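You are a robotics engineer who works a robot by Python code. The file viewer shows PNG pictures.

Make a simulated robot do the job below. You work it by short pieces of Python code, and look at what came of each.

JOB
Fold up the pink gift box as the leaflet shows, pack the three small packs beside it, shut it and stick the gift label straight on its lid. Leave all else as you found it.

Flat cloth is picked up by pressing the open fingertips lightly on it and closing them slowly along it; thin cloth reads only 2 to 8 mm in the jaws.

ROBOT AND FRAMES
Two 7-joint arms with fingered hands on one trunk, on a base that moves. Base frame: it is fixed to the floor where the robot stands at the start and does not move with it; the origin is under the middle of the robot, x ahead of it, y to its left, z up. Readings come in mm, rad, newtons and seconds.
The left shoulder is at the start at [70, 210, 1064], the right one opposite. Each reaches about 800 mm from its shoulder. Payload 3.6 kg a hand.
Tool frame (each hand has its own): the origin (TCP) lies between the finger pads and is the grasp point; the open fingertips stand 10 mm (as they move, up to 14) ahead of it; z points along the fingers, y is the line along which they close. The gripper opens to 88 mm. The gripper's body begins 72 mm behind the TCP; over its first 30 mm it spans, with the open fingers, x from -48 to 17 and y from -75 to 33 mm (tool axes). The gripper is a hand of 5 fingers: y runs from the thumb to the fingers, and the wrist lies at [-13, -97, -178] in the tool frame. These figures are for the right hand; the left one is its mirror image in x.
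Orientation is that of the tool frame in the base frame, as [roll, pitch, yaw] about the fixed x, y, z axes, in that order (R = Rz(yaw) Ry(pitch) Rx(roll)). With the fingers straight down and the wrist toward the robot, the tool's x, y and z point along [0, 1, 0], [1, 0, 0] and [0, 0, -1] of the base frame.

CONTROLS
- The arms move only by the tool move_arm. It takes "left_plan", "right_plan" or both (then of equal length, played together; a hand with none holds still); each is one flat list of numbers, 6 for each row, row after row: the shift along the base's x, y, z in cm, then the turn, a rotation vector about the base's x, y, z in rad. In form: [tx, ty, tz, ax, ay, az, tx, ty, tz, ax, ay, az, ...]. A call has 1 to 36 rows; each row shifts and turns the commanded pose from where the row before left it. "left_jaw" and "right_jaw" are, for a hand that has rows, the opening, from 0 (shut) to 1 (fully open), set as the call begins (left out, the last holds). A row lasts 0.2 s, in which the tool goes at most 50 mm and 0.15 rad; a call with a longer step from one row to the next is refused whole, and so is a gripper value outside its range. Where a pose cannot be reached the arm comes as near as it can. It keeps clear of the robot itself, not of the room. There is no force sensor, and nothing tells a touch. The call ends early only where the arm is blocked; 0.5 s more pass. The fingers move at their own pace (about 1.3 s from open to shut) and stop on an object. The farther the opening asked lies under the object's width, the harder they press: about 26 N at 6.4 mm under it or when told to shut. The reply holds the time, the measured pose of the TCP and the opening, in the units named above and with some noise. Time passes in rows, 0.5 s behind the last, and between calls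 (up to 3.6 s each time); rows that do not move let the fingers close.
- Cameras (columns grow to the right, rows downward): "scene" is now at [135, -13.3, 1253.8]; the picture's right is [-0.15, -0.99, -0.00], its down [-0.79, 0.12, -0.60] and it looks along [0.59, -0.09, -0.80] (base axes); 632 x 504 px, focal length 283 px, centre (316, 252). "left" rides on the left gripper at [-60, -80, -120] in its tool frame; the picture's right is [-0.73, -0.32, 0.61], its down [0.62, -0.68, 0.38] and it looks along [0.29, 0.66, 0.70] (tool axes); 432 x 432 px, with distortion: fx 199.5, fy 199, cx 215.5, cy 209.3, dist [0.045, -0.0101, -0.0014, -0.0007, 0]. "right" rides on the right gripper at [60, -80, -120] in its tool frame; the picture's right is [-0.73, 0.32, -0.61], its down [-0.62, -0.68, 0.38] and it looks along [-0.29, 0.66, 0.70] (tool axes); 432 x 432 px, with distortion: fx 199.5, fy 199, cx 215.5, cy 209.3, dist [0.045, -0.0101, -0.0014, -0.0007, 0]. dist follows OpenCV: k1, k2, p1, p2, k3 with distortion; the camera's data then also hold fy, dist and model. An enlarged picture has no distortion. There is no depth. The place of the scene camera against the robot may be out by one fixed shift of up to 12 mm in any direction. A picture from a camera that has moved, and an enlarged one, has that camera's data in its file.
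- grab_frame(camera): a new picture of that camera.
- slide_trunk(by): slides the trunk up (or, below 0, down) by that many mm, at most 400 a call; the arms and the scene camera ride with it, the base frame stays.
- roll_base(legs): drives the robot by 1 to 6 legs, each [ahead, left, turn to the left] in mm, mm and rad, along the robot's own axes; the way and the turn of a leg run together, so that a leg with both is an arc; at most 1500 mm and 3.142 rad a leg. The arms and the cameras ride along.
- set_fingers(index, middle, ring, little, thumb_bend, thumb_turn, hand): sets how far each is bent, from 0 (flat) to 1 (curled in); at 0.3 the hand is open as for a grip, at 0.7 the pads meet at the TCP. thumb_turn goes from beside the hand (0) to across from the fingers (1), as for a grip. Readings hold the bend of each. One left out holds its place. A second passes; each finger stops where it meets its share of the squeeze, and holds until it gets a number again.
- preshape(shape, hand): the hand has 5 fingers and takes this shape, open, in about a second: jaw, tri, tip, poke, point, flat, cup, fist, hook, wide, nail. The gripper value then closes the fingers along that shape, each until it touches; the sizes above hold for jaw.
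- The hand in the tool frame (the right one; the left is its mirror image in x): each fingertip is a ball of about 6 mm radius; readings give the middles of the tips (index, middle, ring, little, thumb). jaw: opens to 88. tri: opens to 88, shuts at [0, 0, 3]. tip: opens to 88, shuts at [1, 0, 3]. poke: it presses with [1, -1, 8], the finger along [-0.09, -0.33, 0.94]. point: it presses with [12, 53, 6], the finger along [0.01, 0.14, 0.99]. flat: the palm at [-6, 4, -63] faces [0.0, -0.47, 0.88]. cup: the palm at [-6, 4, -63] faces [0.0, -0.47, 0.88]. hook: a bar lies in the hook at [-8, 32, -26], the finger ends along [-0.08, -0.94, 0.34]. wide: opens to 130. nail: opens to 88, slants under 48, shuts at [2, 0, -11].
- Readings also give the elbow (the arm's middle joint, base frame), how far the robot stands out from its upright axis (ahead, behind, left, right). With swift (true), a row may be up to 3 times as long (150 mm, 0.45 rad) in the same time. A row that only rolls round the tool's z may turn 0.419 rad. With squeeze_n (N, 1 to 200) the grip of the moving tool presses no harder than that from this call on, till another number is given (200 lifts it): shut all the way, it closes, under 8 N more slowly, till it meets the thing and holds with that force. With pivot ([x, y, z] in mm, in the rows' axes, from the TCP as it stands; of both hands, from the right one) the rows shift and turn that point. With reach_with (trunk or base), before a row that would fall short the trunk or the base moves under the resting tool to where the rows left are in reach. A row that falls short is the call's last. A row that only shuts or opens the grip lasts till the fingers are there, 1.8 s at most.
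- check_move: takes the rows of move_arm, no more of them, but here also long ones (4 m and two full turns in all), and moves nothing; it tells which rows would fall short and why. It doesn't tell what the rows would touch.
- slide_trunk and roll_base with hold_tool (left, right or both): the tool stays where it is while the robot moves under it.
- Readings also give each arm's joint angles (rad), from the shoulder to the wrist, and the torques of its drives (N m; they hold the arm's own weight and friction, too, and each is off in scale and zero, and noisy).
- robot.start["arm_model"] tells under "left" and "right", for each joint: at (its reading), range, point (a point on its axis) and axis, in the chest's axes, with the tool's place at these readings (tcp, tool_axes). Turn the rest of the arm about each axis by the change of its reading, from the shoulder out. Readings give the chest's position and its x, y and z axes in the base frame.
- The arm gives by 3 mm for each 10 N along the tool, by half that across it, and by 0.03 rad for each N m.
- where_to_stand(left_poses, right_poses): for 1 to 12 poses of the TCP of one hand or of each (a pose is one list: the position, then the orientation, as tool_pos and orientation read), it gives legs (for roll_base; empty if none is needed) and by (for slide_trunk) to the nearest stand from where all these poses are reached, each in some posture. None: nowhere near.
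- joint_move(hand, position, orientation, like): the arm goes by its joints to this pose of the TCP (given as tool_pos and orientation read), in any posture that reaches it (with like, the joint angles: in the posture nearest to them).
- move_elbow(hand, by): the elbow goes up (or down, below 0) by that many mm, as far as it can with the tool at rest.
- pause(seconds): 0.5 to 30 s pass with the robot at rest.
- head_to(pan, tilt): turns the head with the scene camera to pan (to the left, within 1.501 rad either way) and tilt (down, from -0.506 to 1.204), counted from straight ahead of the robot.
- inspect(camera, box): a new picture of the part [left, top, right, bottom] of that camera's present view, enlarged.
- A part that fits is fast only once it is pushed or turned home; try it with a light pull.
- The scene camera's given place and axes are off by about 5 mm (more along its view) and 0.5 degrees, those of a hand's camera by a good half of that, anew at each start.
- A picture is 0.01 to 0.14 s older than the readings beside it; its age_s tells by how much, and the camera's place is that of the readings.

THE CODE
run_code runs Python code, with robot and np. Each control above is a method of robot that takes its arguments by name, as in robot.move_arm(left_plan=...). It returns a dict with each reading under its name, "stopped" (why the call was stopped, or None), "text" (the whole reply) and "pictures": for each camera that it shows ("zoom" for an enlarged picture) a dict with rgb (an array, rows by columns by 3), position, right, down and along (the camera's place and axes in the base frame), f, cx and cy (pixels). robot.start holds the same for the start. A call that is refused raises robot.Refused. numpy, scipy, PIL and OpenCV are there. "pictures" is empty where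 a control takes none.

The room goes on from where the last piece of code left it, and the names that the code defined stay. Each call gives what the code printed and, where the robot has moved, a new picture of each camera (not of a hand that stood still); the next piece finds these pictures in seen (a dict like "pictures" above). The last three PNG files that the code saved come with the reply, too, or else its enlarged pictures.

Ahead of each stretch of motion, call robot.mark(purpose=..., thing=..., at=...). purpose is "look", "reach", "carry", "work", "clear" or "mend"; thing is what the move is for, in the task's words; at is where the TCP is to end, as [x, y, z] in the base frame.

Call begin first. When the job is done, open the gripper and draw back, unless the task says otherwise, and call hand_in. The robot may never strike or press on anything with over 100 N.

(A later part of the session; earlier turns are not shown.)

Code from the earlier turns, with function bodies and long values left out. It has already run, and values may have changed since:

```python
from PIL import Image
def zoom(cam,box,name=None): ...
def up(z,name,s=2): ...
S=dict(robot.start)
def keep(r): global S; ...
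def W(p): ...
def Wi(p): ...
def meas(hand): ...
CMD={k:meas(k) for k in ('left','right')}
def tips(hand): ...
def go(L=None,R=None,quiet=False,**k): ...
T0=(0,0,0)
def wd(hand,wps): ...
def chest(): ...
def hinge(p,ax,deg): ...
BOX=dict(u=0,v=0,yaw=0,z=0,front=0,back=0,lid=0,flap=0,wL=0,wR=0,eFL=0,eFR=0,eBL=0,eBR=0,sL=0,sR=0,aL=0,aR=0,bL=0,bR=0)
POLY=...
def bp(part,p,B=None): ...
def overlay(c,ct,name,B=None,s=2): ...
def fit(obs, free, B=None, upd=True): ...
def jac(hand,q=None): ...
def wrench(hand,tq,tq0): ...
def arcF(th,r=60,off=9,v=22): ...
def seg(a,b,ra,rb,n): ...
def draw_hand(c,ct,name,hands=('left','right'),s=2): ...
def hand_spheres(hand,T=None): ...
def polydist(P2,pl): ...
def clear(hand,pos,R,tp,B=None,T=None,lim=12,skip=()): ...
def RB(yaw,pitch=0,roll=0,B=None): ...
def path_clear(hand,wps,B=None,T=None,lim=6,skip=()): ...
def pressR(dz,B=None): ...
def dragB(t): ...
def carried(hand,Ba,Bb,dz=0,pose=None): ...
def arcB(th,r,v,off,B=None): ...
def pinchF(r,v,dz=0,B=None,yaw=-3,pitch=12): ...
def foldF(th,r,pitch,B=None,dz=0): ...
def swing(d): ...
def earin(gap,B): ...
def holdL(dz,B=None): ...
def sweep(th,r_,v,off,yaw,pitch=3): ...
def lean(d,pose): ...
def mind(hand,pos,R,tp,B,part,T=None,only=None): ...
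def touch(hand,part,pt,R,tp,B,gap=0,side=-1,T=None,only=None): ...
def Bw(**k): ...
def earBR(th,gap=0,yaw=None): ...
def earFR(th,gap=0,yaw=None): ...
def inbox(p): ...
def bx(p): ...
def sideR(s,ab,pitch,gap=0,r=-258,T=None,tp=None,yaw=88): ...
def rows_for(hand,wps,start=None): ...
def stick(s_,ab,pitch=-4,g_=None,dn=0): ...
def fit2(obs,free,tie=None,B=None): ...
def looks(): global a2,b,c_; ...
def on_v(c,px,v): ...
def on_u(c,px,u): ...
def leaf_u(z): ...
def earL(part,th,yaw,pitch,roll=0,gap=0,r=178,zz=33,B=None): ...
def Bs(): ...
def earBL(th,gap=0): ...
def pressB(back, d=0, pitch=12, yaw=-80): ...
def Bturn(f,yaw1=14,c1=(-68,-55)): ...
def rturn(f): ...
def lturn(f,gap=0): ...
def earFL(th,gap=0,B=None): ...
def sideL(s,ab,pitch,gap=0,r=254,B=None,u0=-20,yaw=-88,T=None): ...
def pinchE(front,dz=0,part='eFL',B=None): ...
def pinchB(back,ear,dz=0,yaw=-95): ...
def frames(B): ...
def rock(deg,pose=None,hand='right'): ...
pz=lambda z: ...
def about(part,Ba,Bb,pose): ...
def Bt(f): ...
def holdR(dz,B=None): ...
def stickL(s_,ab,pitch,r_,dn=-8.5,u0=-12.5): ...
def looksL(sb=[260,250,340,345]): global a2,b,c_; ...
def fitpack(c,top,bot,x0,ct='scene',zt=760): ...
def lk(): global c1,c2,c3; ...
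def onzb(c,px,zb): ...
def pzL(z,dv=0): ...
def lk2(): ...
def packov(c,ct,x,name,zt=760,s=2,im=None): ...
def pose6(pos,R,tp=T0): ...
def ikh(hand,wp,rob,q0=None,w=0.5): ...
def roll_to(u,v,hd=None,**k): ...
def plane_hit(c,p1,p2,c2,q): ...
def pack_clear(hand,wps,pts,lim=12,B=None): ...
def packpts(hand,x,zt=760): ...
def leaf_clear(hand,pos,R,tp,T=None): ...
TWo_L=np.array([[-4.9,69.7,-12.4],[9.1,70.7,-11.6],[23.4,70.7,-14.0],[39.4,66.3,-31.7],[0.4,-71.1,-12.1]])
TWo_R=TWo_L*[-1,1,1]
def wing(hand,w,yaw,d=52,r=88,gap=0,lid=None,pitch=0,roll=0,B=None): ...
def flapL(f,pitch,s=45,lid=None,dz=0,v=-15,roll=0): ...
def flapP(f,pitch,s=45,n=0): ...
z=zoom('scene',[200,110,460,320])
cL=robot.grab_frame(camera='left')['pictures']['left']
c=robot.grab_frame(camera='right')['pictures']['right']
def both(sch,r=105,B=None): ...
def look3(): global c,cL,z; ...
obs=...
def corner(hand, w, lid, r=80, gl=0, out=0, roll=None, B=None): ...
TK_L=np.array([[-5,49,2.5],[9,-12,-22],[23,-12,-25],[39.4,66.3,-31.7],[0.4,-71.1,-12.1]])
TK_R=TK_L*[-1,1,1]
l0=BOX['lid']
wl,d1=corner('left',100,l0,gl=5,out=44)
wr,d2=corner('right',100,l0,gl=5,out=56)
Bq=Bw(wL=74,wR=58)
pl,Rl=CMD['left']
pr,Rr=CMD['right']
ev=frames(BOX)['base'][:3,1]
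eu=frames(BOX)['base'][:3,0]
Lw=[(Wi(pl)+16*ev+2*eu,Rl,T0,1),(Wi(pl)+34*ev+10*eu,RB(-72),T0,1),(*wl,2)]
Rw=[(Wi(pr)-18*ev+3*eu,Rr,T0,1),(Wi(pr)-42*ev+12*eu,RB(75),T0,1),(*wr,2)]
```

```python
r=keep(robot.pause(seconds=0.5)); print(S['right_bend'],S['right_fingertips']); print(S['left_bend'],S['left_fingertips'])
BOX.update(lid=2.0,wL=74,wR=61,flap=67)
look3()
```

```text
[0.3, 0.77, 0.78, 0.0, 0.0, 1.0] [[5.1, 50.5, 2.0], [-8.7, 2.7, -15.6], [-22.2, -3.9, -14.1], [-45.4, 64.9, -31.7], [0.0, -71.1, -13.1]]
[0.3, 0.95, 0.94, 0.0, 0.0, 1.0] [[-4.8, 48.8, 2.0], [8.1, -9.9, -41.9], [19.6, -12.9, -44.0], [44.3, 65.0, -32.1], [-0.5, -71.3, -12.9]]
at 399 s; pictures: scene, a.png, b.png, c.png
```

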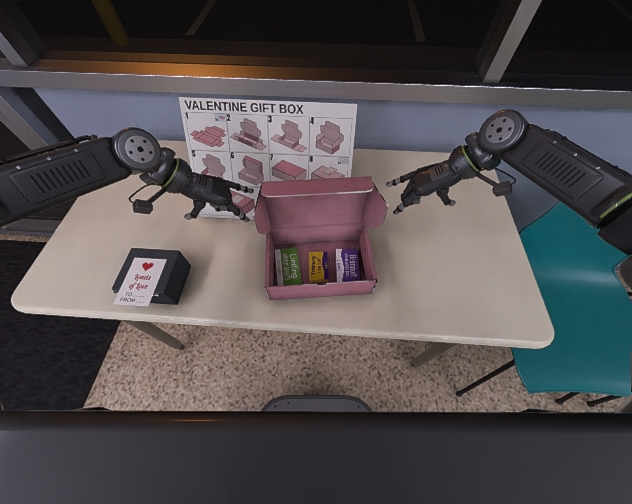

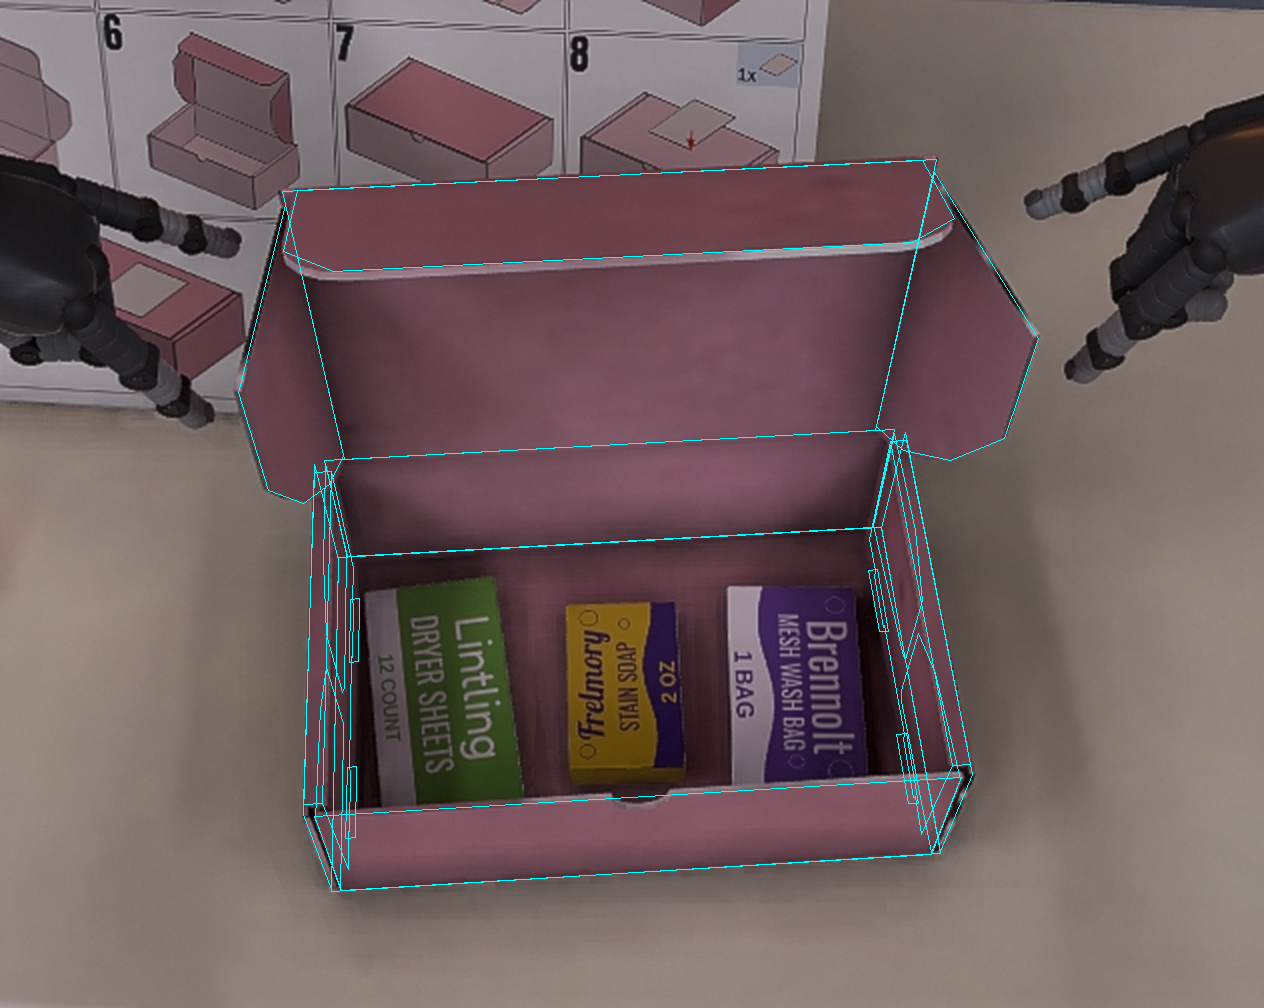

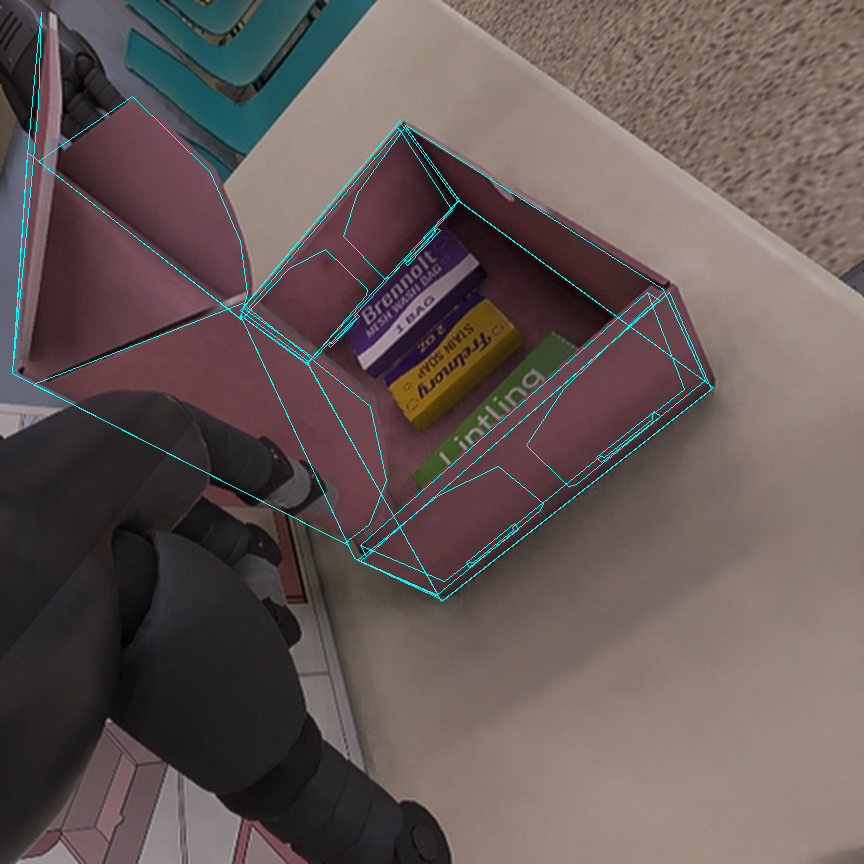

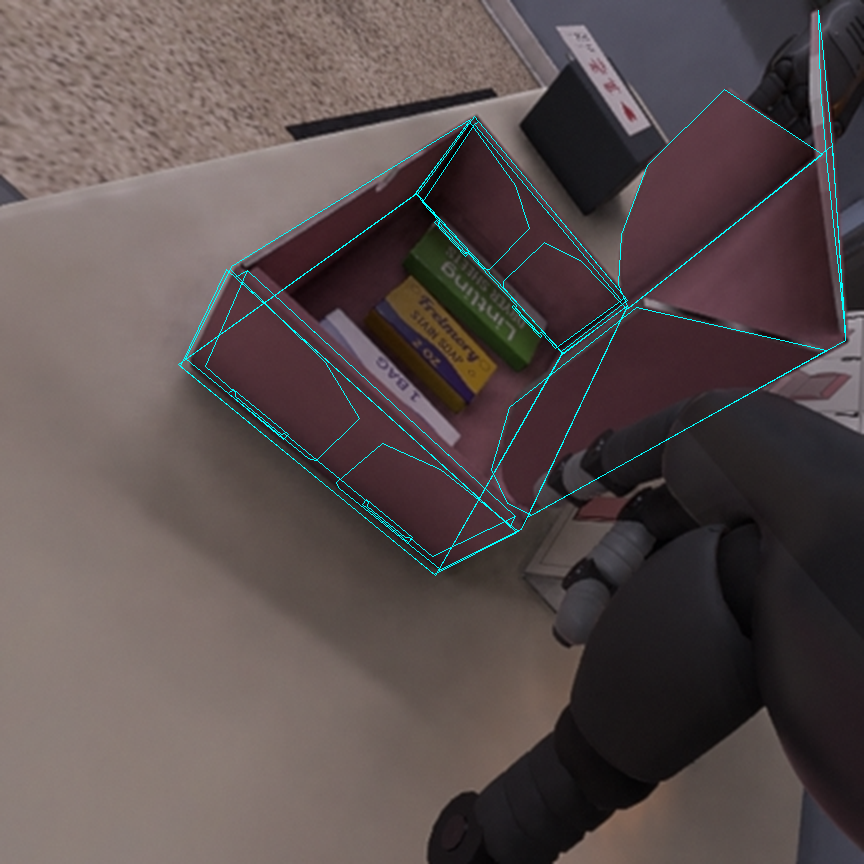

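```python
TK_L=np.array([[-4.8,48.8,2.0],[8.1,-9.9,-41.9],[19.6,-12.9,-44.0],[44.3,65.0,-32.1],[-0.5,-71.3,-12.9]])
TK_R=np.array([[5.1,50.5,2.0],[-8.1,-9.9,-41.9],[-19.6,-12.9,-44.0],[-45.4,64.9,-31.7],[0,-71.1,-13.1]])
BOX['lid']=2.5
print(tips('left').round(),tips('right').round())
for lid in (2.5,15,30,45,55):
  for hand,w,T in (('left',103,TK_L),('right',97,TK_R)):
    wp,d=corner(hand,w,lid,gl=3 if lid<3 else 0)
    B=dict(BOX,lid=lid,wL=103,wR=97)
    P=Wi(W(wp[0])+(T-T[0])@wp[1].T)
    F=frames(B)['lid']; 
    print(lid,hand,'d',d,'pos',wp[0].round(),'little in lid frame',((P[3]-F[:3,3])@F[:3,:3]).round(),clear(hand,*wp,B=B,T=T,lim=10),leaf_clear(hand,*wp,T=T),ikh(hand,wp,(-400,284,1210))[1:])
```

```text
[[109. 437. 914.]
 [115. 496. 958.]
 [126. 500. 961.]
 [157. 424. 950.]
 [104. 557. 929.]] [[129. 108. 914.]
 [145.  61. 932.]
 [159.  56. 931.]
 [176. 126. 950.]
 [142. -13. 929.]]
2.5 left d 34.0 pos [108. 390. 914.] little in lid frame [267.  96. -14.] {'lid:f3': 3.4, 'wL:f0': -0.3, 'wL:f3': 5.9} {} (np.float64(0.0), np.float64(0.44), 'elbow', array([-121.,  709., 1144.]), 'wrist', array([ 111.,  537., 1094.]), 'd', 460)
2.5 right d 36.0 pos [123. 162. 914.] little in lid frame [ 267. -102.  -14.] {'lid:f3': 3.7, 'wR:f0': -0.3, 'wR:f3': 6.0} {} (np.float64(0.0), np.float64(0.34), 'elbow', array([-104., -124., 1154.]), 'wrist', array([ 147.,   16., 1094.]), 'd', 496)
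15 left d 37.0 pos [ 89. 388. 903.] little in lid frame [267.  96. -11.] {'lid:f3': 0.4, 'wL:f0': -0.3, 'wL:f3': 2.9} {} (np.float64(0.01), np.float64(0.64), 'elbow', array([-152.,  734., 1136.]), 'wrist', array([  53.,  532., 1082.]), 'd', 408)
15 right d 39.0 pos [104. 161. 903.] little in lid frame [ 267. -101.  -11.] {'lid:f3': 0.7, 'wR:f0': -0.3, 'wR:f3': 3.1} {} (np.float64(0.0), np.float64(0.51), 'elbow', array([-146., -157., 1130.]), 'wrist', array([  88.,   12., 1082.]), 'd', 444)
30 left d 37.0 pos [ 74. 387. 887.] little in lid frame [267.  96. -11.] {'lid:f3': 0.4, 'wL:f0': -0.3, 'wL:f3': 2.9} {} (np.float64(0.0), np.float64(0.47), 'elbow', array([-194.,  748., 1103.]), 'wrist', array([  -8.,  528., 1053.]), 'd', 362)
30 right d 39.0 pos [ 88. 160. 886.] little in lid frame [ 267. -101.  -11.] {'lid:f3': 0.7, 'wR:f0': -0.3, 'wR:f3': 3.1} {} (np.float64(0.0), np.float64(0.63), 'elbow', array([-195., -177., 1097.]), 'wrist', array([  27.,    8., 1052.]), 'd', 398)
45 left d 37.0 pos [ 63. 387. 866.] little in lid frame [267.  96. -11.] {'lid:f3': 0.4, 'wL:f0': -0.3, 'wL:f3': 2.9} {} (np.float64(0.0), np.float64(0.38), 'elbow', array([-219.,  755., 1089.]), 'wrist', array([ -59.,  524., 1008.]), 'd', 341)
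45 right d 39.0 pos [ 78. 159. 865.] little in lid frame [ 267. -101.  -11.] {'lid:f3': 0.7, 'wR:f0': -0.3, 'wR:f3': 3.1} {} (np.float64(0.0), np.float64(0.53), 'elbow', array([-233., -187., 1080.]), 'wrist', array([ -24.,    4., 1007.]), 'd', 376)
55 left d 37.0 pos [ 59. 386. 851.] little in lid frame [267.  96. -11.] {'lid:f3': 0.4, 'wL:f0': -0.3, 'wL:f3': 2.9, 'aL:f0': 8.1, 'bL:f0': 9.8} {} (np.float64(0.0), np.float64(0.4), 'elbow', array([-255.,  747., 1051.]), 'wrist', array([-86., 522., 972.]), 'd', 344)
55 right d 39.0 pos [ 74. 159. 850.] little in lid frame [ 267. -101.  -11.] {'lid:f3': 0.7, 'wR:f0': -0.3, 'wR:f3': 3.1, 'aR:f0': 5.7, 'bR:f0': 8.1} {} (np.float64(0.0), np.float64(0.53), 'elbow', array([-252., -186., 1067.]), 'wrist', array([-51.,   2., 970.]), 'd', 377)
at 399 s; pictures: none, as the robot has not moved
```

```python
def cs(hand,w,lid,n,**k):
    wp,d=corner(hand,w,lid,**k); return (*wp,n)
L=[cs('left',103,2.5,3,gl=3,out=20),cs('left',103,2.5,5,gl=3)]
R=[cs('right',97,2.5,3,gl=3,out=25),cs('right',97,2.5,5,gl=3)]
for lam in (6,10,14,18,22):
    L.append(cs('left',103,lam,1,gl=1)); R.append(cs('right',97,lam,1,gl=1))
robot.mark(purpose='work',thing='lid of the gift box: wings in, lid forward',at=[float(x) for x in W(L[-1][0])-L[-1][1]@L[-1][2]])
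go(L,R)
BOX.update(lid=21,wL=103,wR=97)
look3()
```

```text
left tcp [ 81.9 436.  898.8] err [-0.8 -1.1 -1.2] rot [ 0.1  0.2 -0.1] w 101.5 elbow [-157.2  741.8 1167.7]
   tips [[85.0, 391.2, 895.4], [73.9, 445.3, 940.9], [83.8, 448.4, 948.7], [116.9, 368.3, 951.3], [72.0, 506.7, 910.8]]
   q [1.367, 1.035, -1.777, 1.963, 1.424, -0.539, -0.723] tq [10.62, 1.06, 4.53, 1.71, 0.24, 0.69, 0.05] bend [0.33, 0.95, 0.95, 0.0, 0.0, 1.0]
right tcp [105.3 110.3 898.5] err [ 0.8 -0.2 -1. ] rot [-0.1  0.   0.1] w 100.8 elbow [-171.4 -173.6 1114.9]
   tips [[99.2, 153.5, 893.1], [99.3, 100.2, 939.7], [108.2, 98.5, 949.0], [130.2, 180.9, 949.0], [105.7, 39.1, 910.8]]
   q [0.988, 1.005, -1.26, 1.803, 1.618, -0.81, -1.169] tq [9.78, 2.61, 6.48, 2.1, 0.34, 0.59, -0.05] bend [0.34, 0.95, 0.95, 0.0, 0.0, 1.0]
at 404 s; pictures: scene, right, left, a.png, b.png, c.png
```

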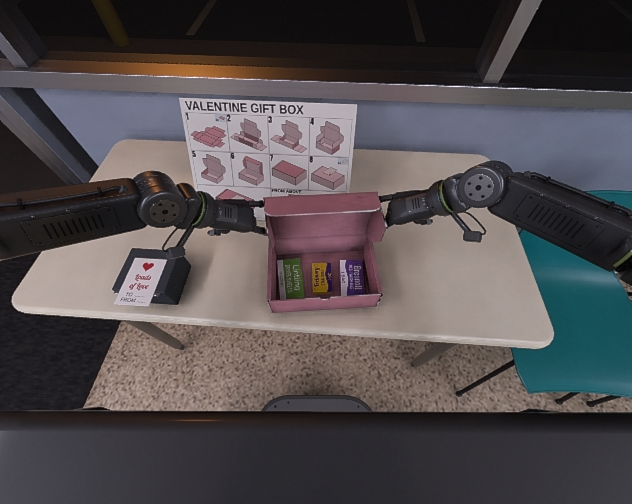

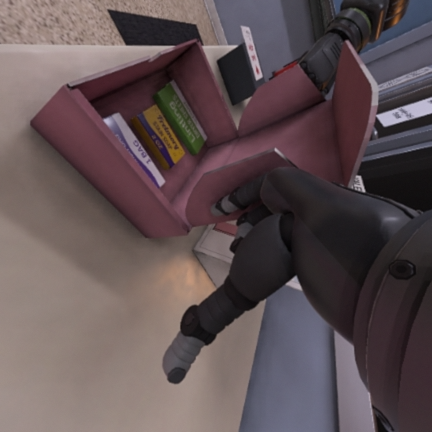

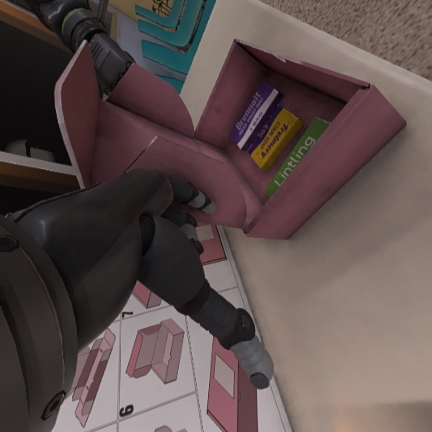

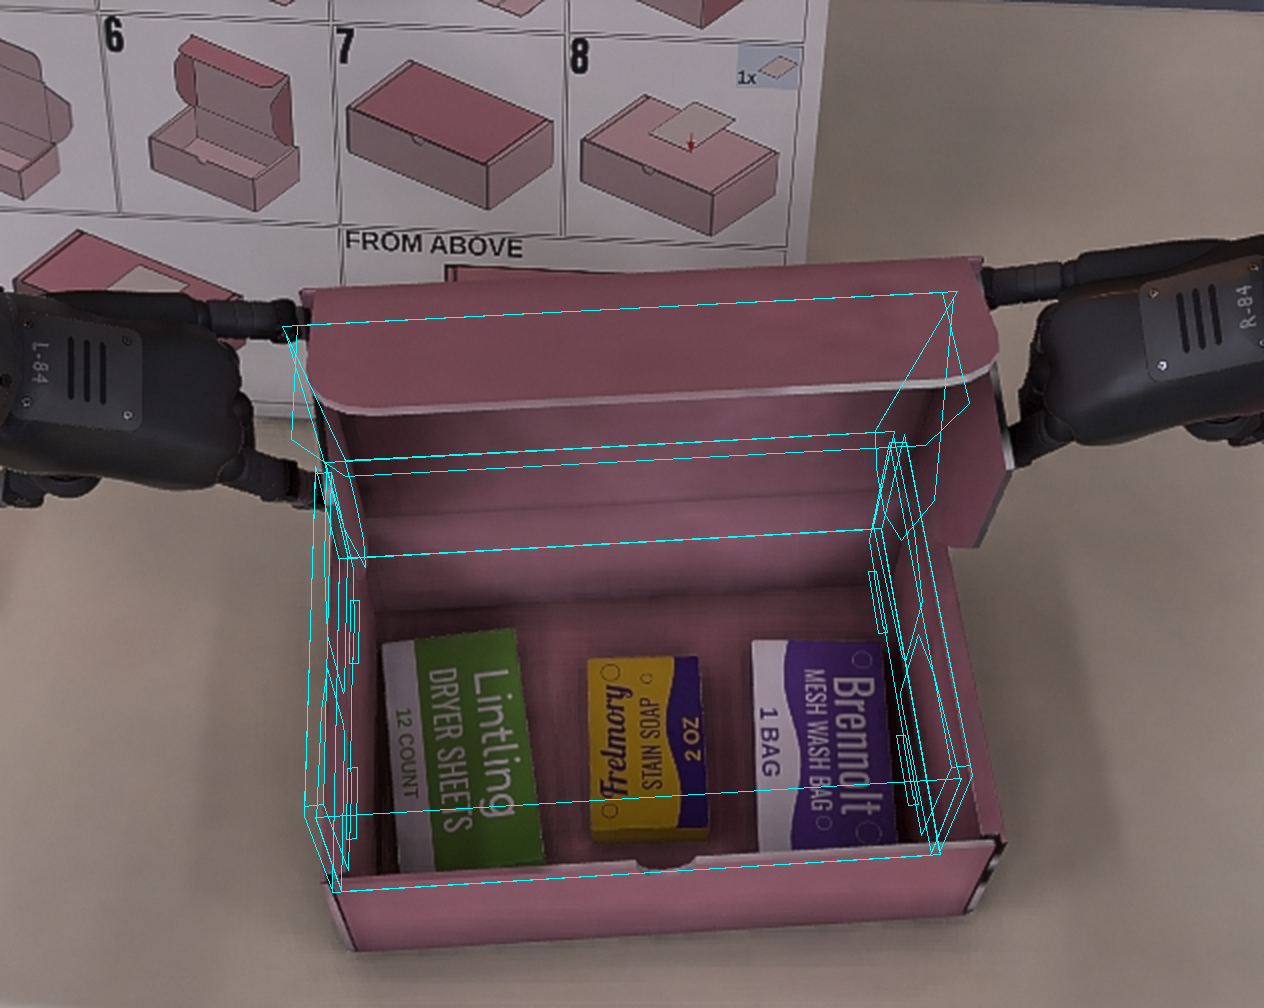

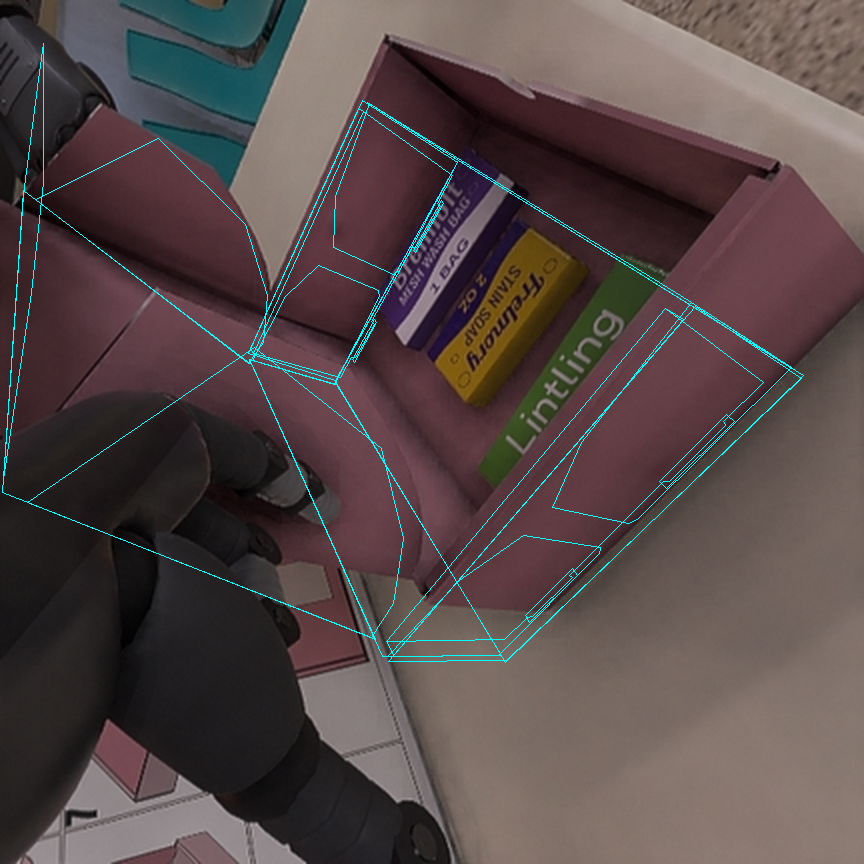

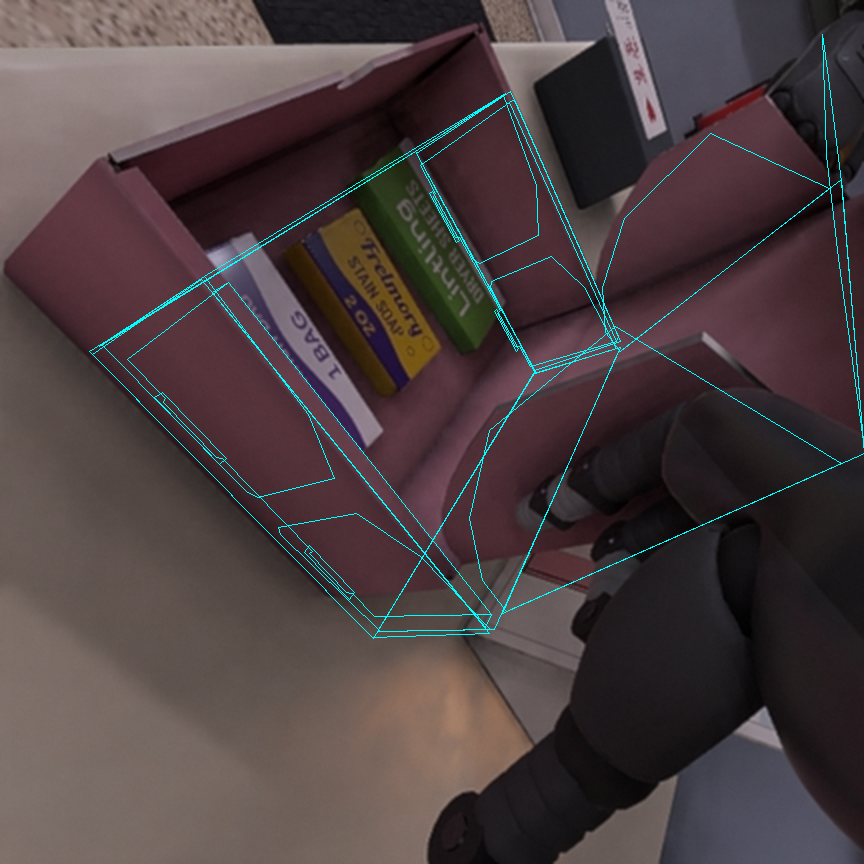

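```python
obs=[(z,'scene','front',(-152,120.5),(328,884)),(z,'scene','front',(-152,-120.5),(993,843)),(z,'scene','base',(-81,124.5),(350,950)),(z,'scene','base',(-81,-124.5),(973,912)),
(z,'scene','lid',(309,112),(303,291)),(z,'scene','lid',(309,-112),(982,258)),(z,'scene','wR',(279,-176),(1007,467)),(z,'scene','wR',(221,-176),(975,547)),
(cL,'left','wL',(279,176),(158,290)),(cL,'left','wR',(279,-176),(100,104)),(c,'right','wL',(279,176),(768,98)),(c,'right','wR',(279,-176),(703,333)),
(cL,'left','front',(-152,-120.5),(388,38)),(cL,'left','front',(-152,120.5),(778,165)),(c,'right','front',(-152,120.5),(478,25)),(c,'right','front',(-152,-120.5),(110,157))]
B=fit2(obs,['u','v','yaw','lid','wL','wR'])
BOX.update(B)
look3()
for hand in ('left','right'):
    p,R_=meas(hand); print(clear(hand,Wi(p),R_,T0,lim=8))
    F=frames(BOX)['lid']; print(((tips(hand)-F[:3,3])@F[:3,:3]).round())
```

```text
{'u': 40.9, 'v': 266.9, 'yaw': 4.4, 'lid': 5.6, 'wL': 100.0, 'wR': 83.9} res mm [ 1.   4.8 -0.3  3.4 -1.6  6.6 -2.   4.6 -2.6 -1.9 -3.5 -3.3  0.  -3.1 -1.  -1.6  2.5  3.3  2.6 -1.9 -6.   3.  -2.8  0.   2.1 -0.9 -3.6  3.1 -4.6
  2.8 -3.7  5.1]
{'lid:f3': -3.3, 'wL:f0': 3.7, 'wL:f3': -0.9}
[[216. 121.  24.]
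 [261. 175.  27.]
 [268. 178.  16.]
 [269.  95. -11.]
 [231. 237.  27.]]
{'lid:f3': -5.1, 'wR:f1': 6.4, 'wR:f0': -6.5, 'wR:f3': -4.2}
[[ 214. -118.   28.]
 [ 260. -171.   28.]
 [ 269. -173.   19.]
 [ 267.  -93.   -9.]
 [ 231. -232.   29.]]
at 404 s; pictures: a.png, b.png, c.png
```

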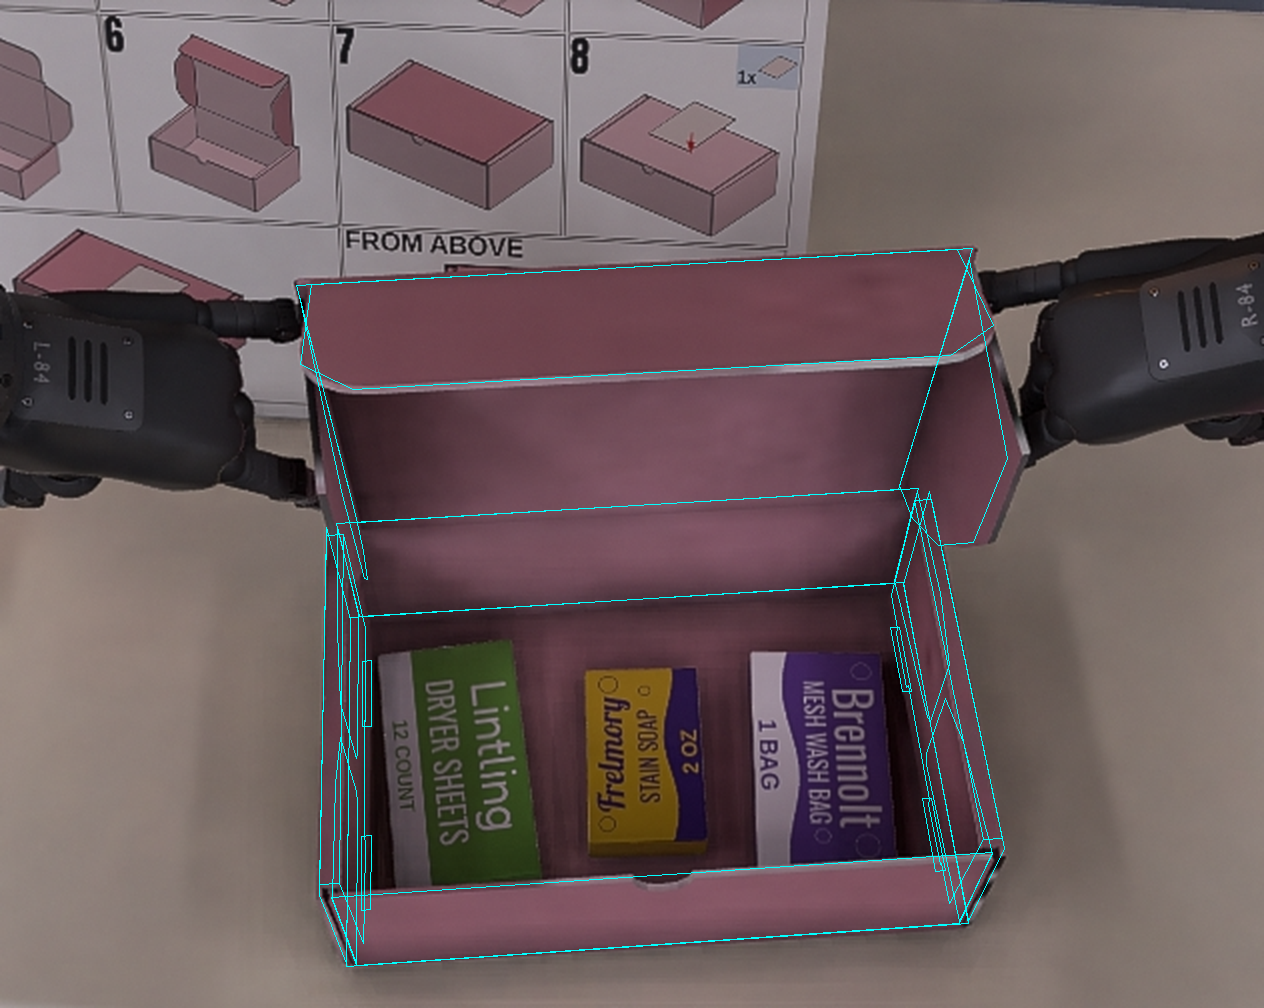

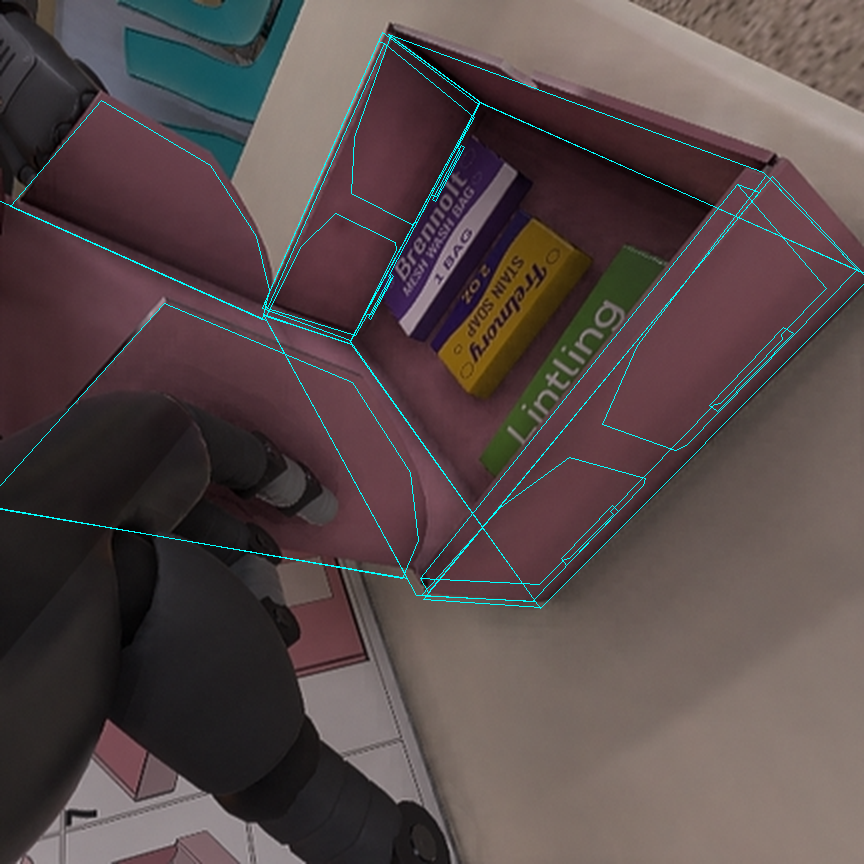

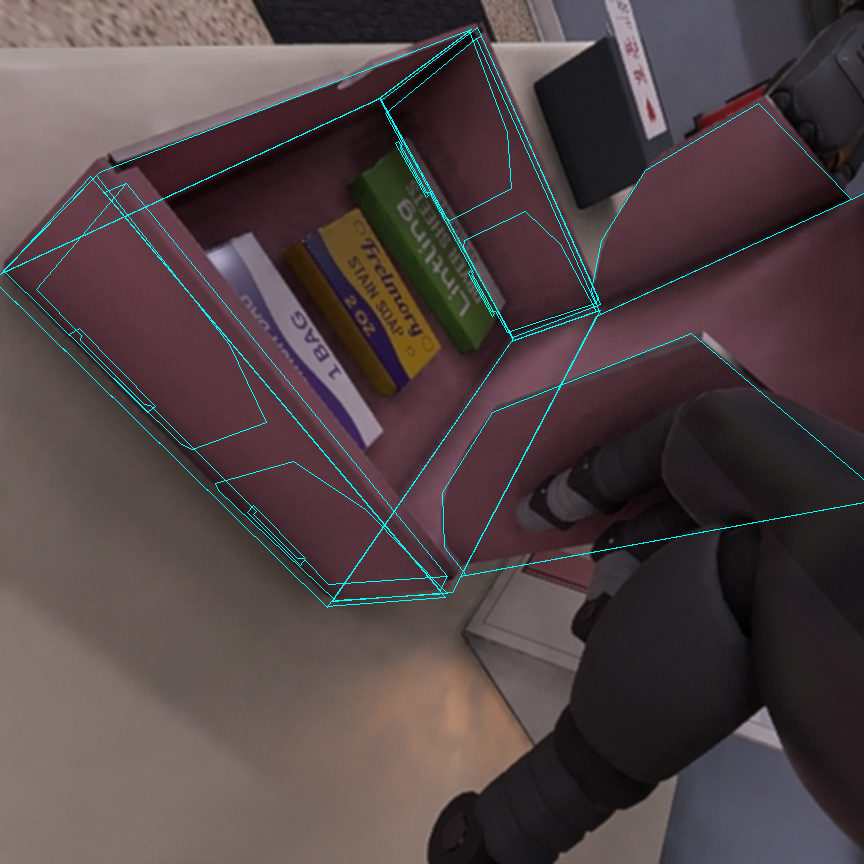

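```python
g=robot.grab_frame(camera='scene'); print([k for k in g.keys()])
if 'left_bend' not in g: g=keep(robot.pause(seconds=0.5))
else: keep(g)
print(S['left_bend'],S['right_bend']); print(tips('left').round(1),tips('right').round(1))
z=zoom('scene',[220,150,420,320]); up(z,'a.png') if False else Image.fromarray(z['rgb']).resize((1264,1008),Image.LANCZOS).save('a.png')
cL=zoom('left',[100,30,400,330]); Image.fromarray(cL['rgb']).resize((864,864),Image.LANCZOS).save('b.png')
c=zoom('right',[30,30,330,330]); Image.fromarray(c['rgb']).resize((864,864),Image.LANCZOS).save('c.png')
```

```text
['stopped', 'text', 'taken', 'pictures']
[0.34, 0.95, 0.95, 0.0, 0.0, 1.0] [0.31, 0.95, 0.95, 0.0, 0.0, 1.0]
[[ 82.4 389.7 894.8]
 [ 73.8 445.  941.5]
 [ 83.6 448.1 949.4]
 [117.4 372.8 946.3]
 [ 72.  506.4 911.4]] [[101.9 155.1 896.5]
 [ 98.3  98.1 940.1]
 [107.3  96.3 949.3]
 [131.2 174.4 943.3]
 [104.6  36.8 911.3]]
at 406 s; pictures: scene, right, a.png, b.png, c.png
```

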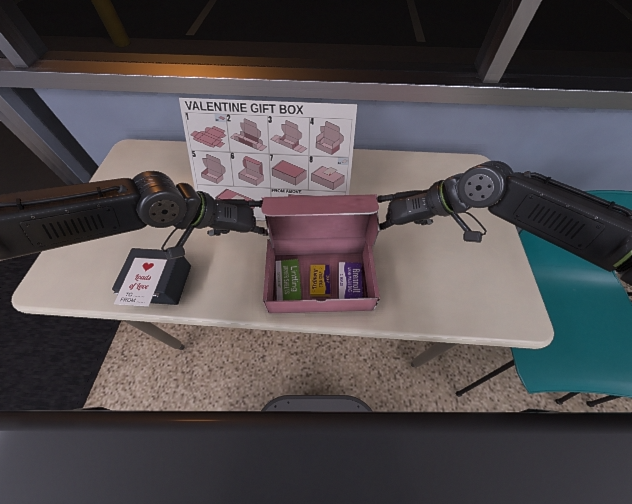

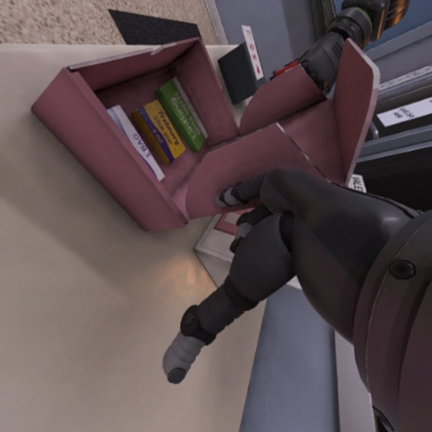

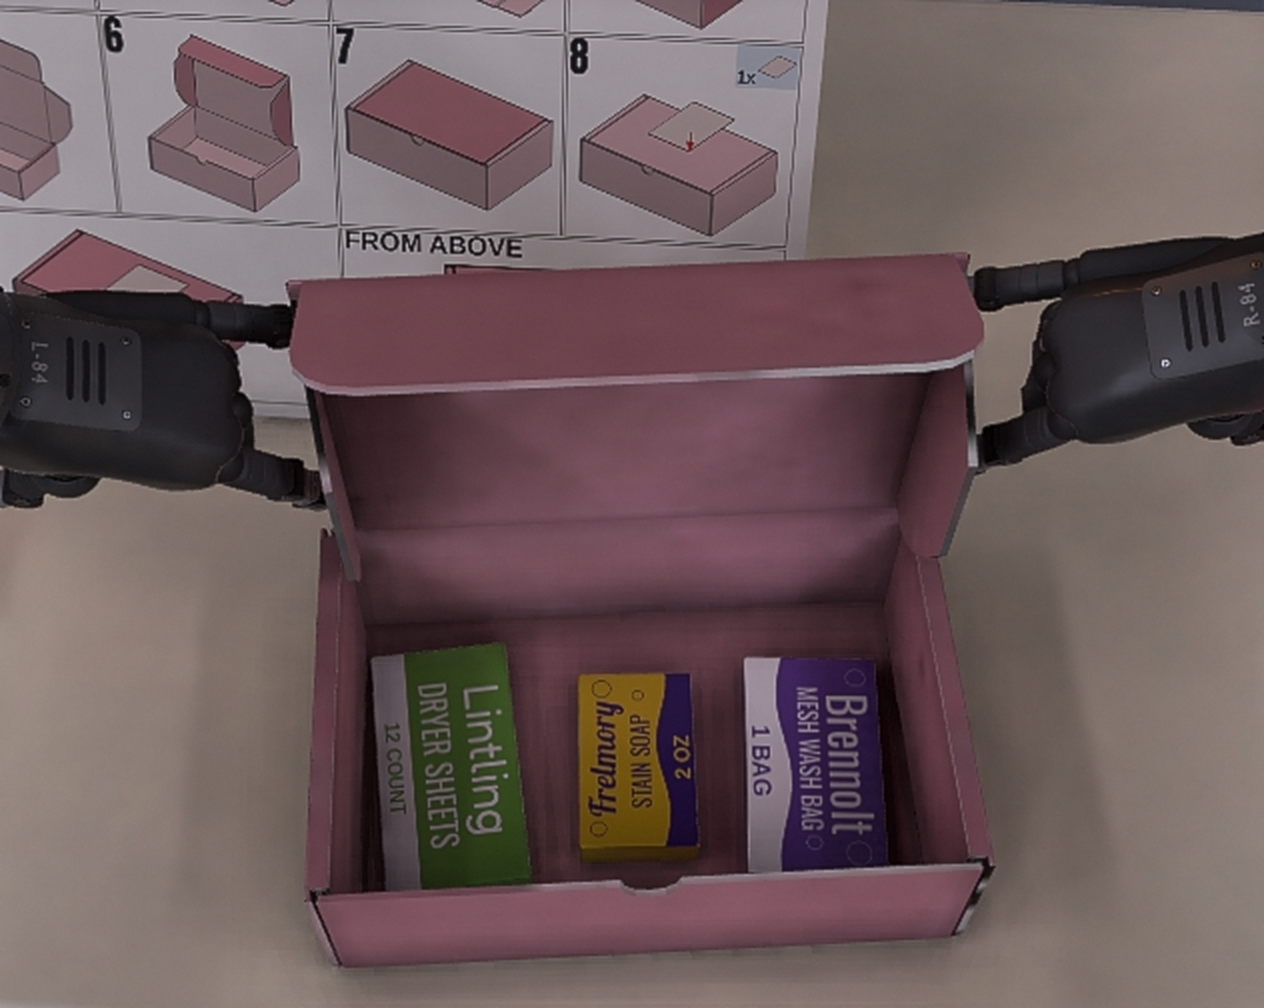

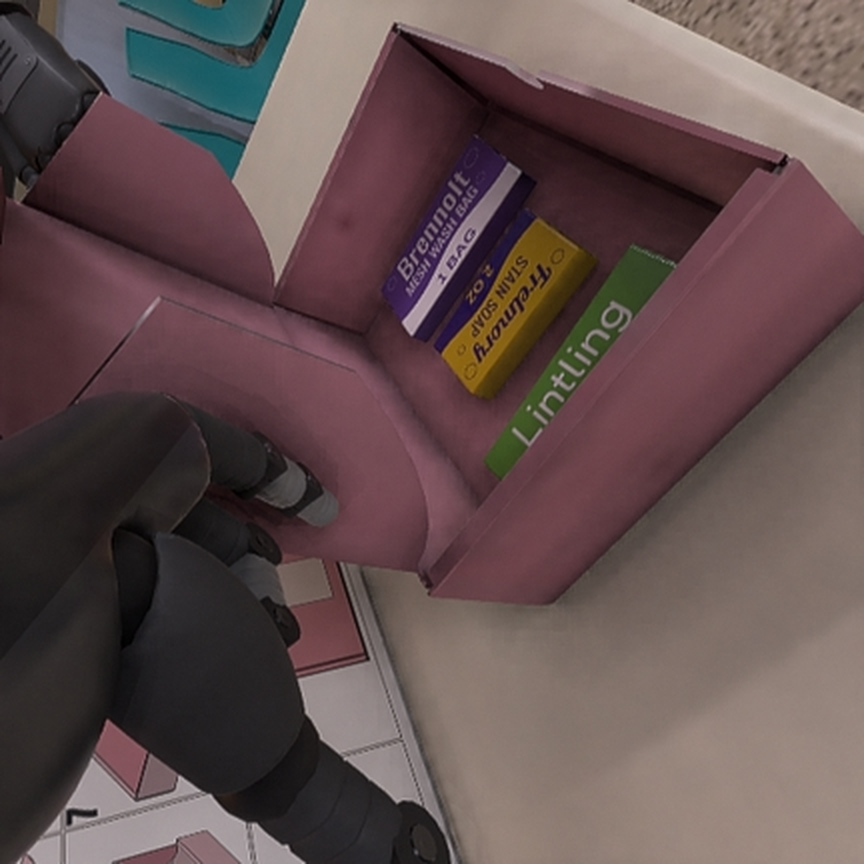

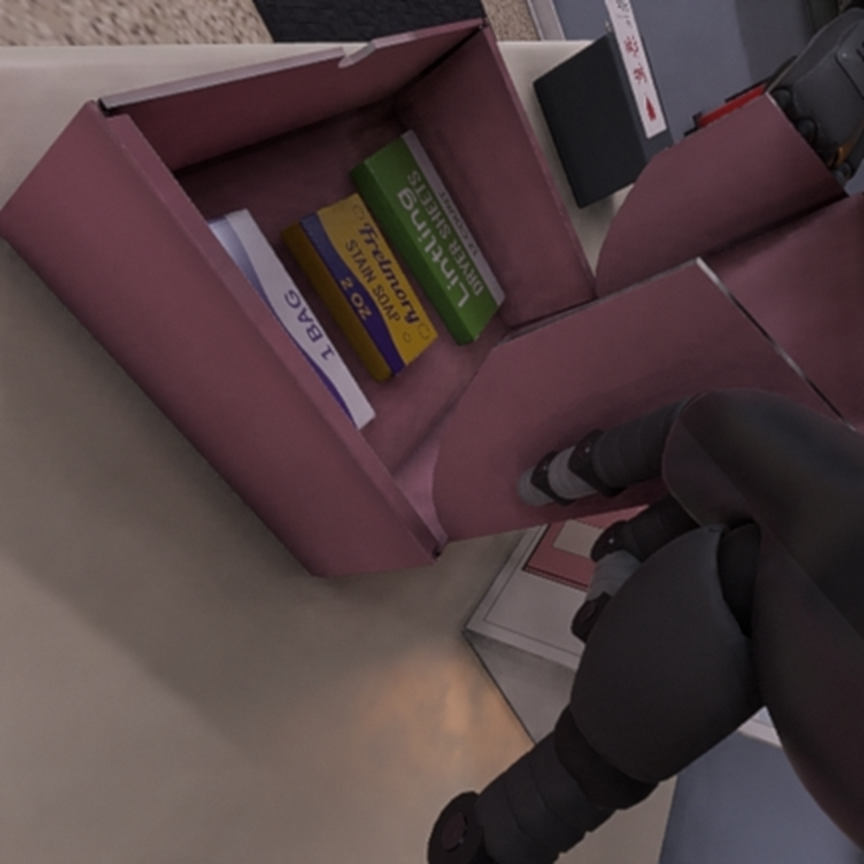

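```python
obs=[(z,'scene','front',(-152,120.5),(315,895)),(z,'scene','front',(-152,-120.5),(982,864)),(z,'scene','base',(-81,124.5),(338,965)),(z,'scene','base',(-81,-124.5),(960,933)),
(z,'scene','lid',(309,112),(289,286)),(z,'scene','lid',(309,-112),(967,256)),(z,'scene','wR',(279,-176),(969,465)),(z,'scene','wR',(221,-176),(938,555)),(z,'scene','wL',(279,176),(328,460)),(z,'scene','wL',(221,176),(357,580)),
(cL,'left','wL',(279,176),(160,296)),(cL,'left','wR',(279,-176),(103,94)),(c,'right','wL',(279,176),(768,94)),(c,'right','wR',(279,-176),(701,259)),
(cL,'left','front',(-152,-120.5),(397,27)),(cL,'left','front',(-152,120.5),(783,160)),(c,'right','front',(-152,120.5),(480,22)),(c,'right','front',(-152,-120.5),(105,106))]
B=fit2(obs,['u','v','yaw','lid','wL','wR'])
B2=fit2(obs,['u','v','yaw','lid','wL','wR','z','rx','ry'])
BOX.update(B)
overlay(z,'scene','a.png');overlay(cL,'left','b.png');overlay(c,'right','c.png')
for hand in ('left','right'):
    p,R_=meas(hand); print(clear(hand,Wi(p),R_,T0,lim=8))
    F=frames(BOX)['lid']; print(((tips(hand)-F[:3,3])@F[:3,:3]).round())
```

```text
{'u': 36.1, 'v': 270.4, 'yaw': 3.0, 'lid': 4.2, 'wL': 100.7, 'wR': 93.6} res mm [-0.4  2.6 -1.   2.9 -2.9  2.3 -1.5  3.5 -0.3 -2.  -0.2 -0.3 -1.   0.7 -0.9  0.2  1.3  9.9 -0.6 -1.1 -0.6  3.7 -0.4  0.6 -3.6  4.4 -0.6  5.7  2.4
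 -4.8  1.7  4.4 -4.6  0.5 -4.8  9.3]
{'u': 36.4, 'v': 270.8, 'yaw': 3.1, 'lid': 5.3, 'wL': 101.1, 'wR': 94.0, 'z': 3.4, 'rx': 0.1, 'ry': 0.2} res mm [-1.1  0.6 -0.5  0.8 -3.8  0.7 -1.2  1.8 -0.9 -2.6  0.7 -0.8 -0.9  0.8 -1.1 -0.5  1.4  9.8 -0.5 -1.9 -2.5  1.3 -2.2 -2.2 -1.3  1.1  0.9  3.5 -1.5
 -6.5 -1.   2.6 -0.2 -1.8 -1.7  7.8]
{'lid:f3': -3.7, 'wL:f0': 0.6, 'wL:f3': -1.9}
[[214. 117.  26.]
 [261. 172.  29.]
 [269. 175.  19.]
 [264.  98. -10.]
 [231. 234.  30.]]
{'lid:f3': 0.9, 'wR:f0': -0.9, 'wR:f3': 2.0}
[[ 216. -119.   19.]
 [ 260. -175.   23.]
 [ 268. -178.   14.]
 [ 261. -101.  -14.]
 [ 231. -237.   22.]]
at 406 s; pictures: a.png, b.png, c.png
```

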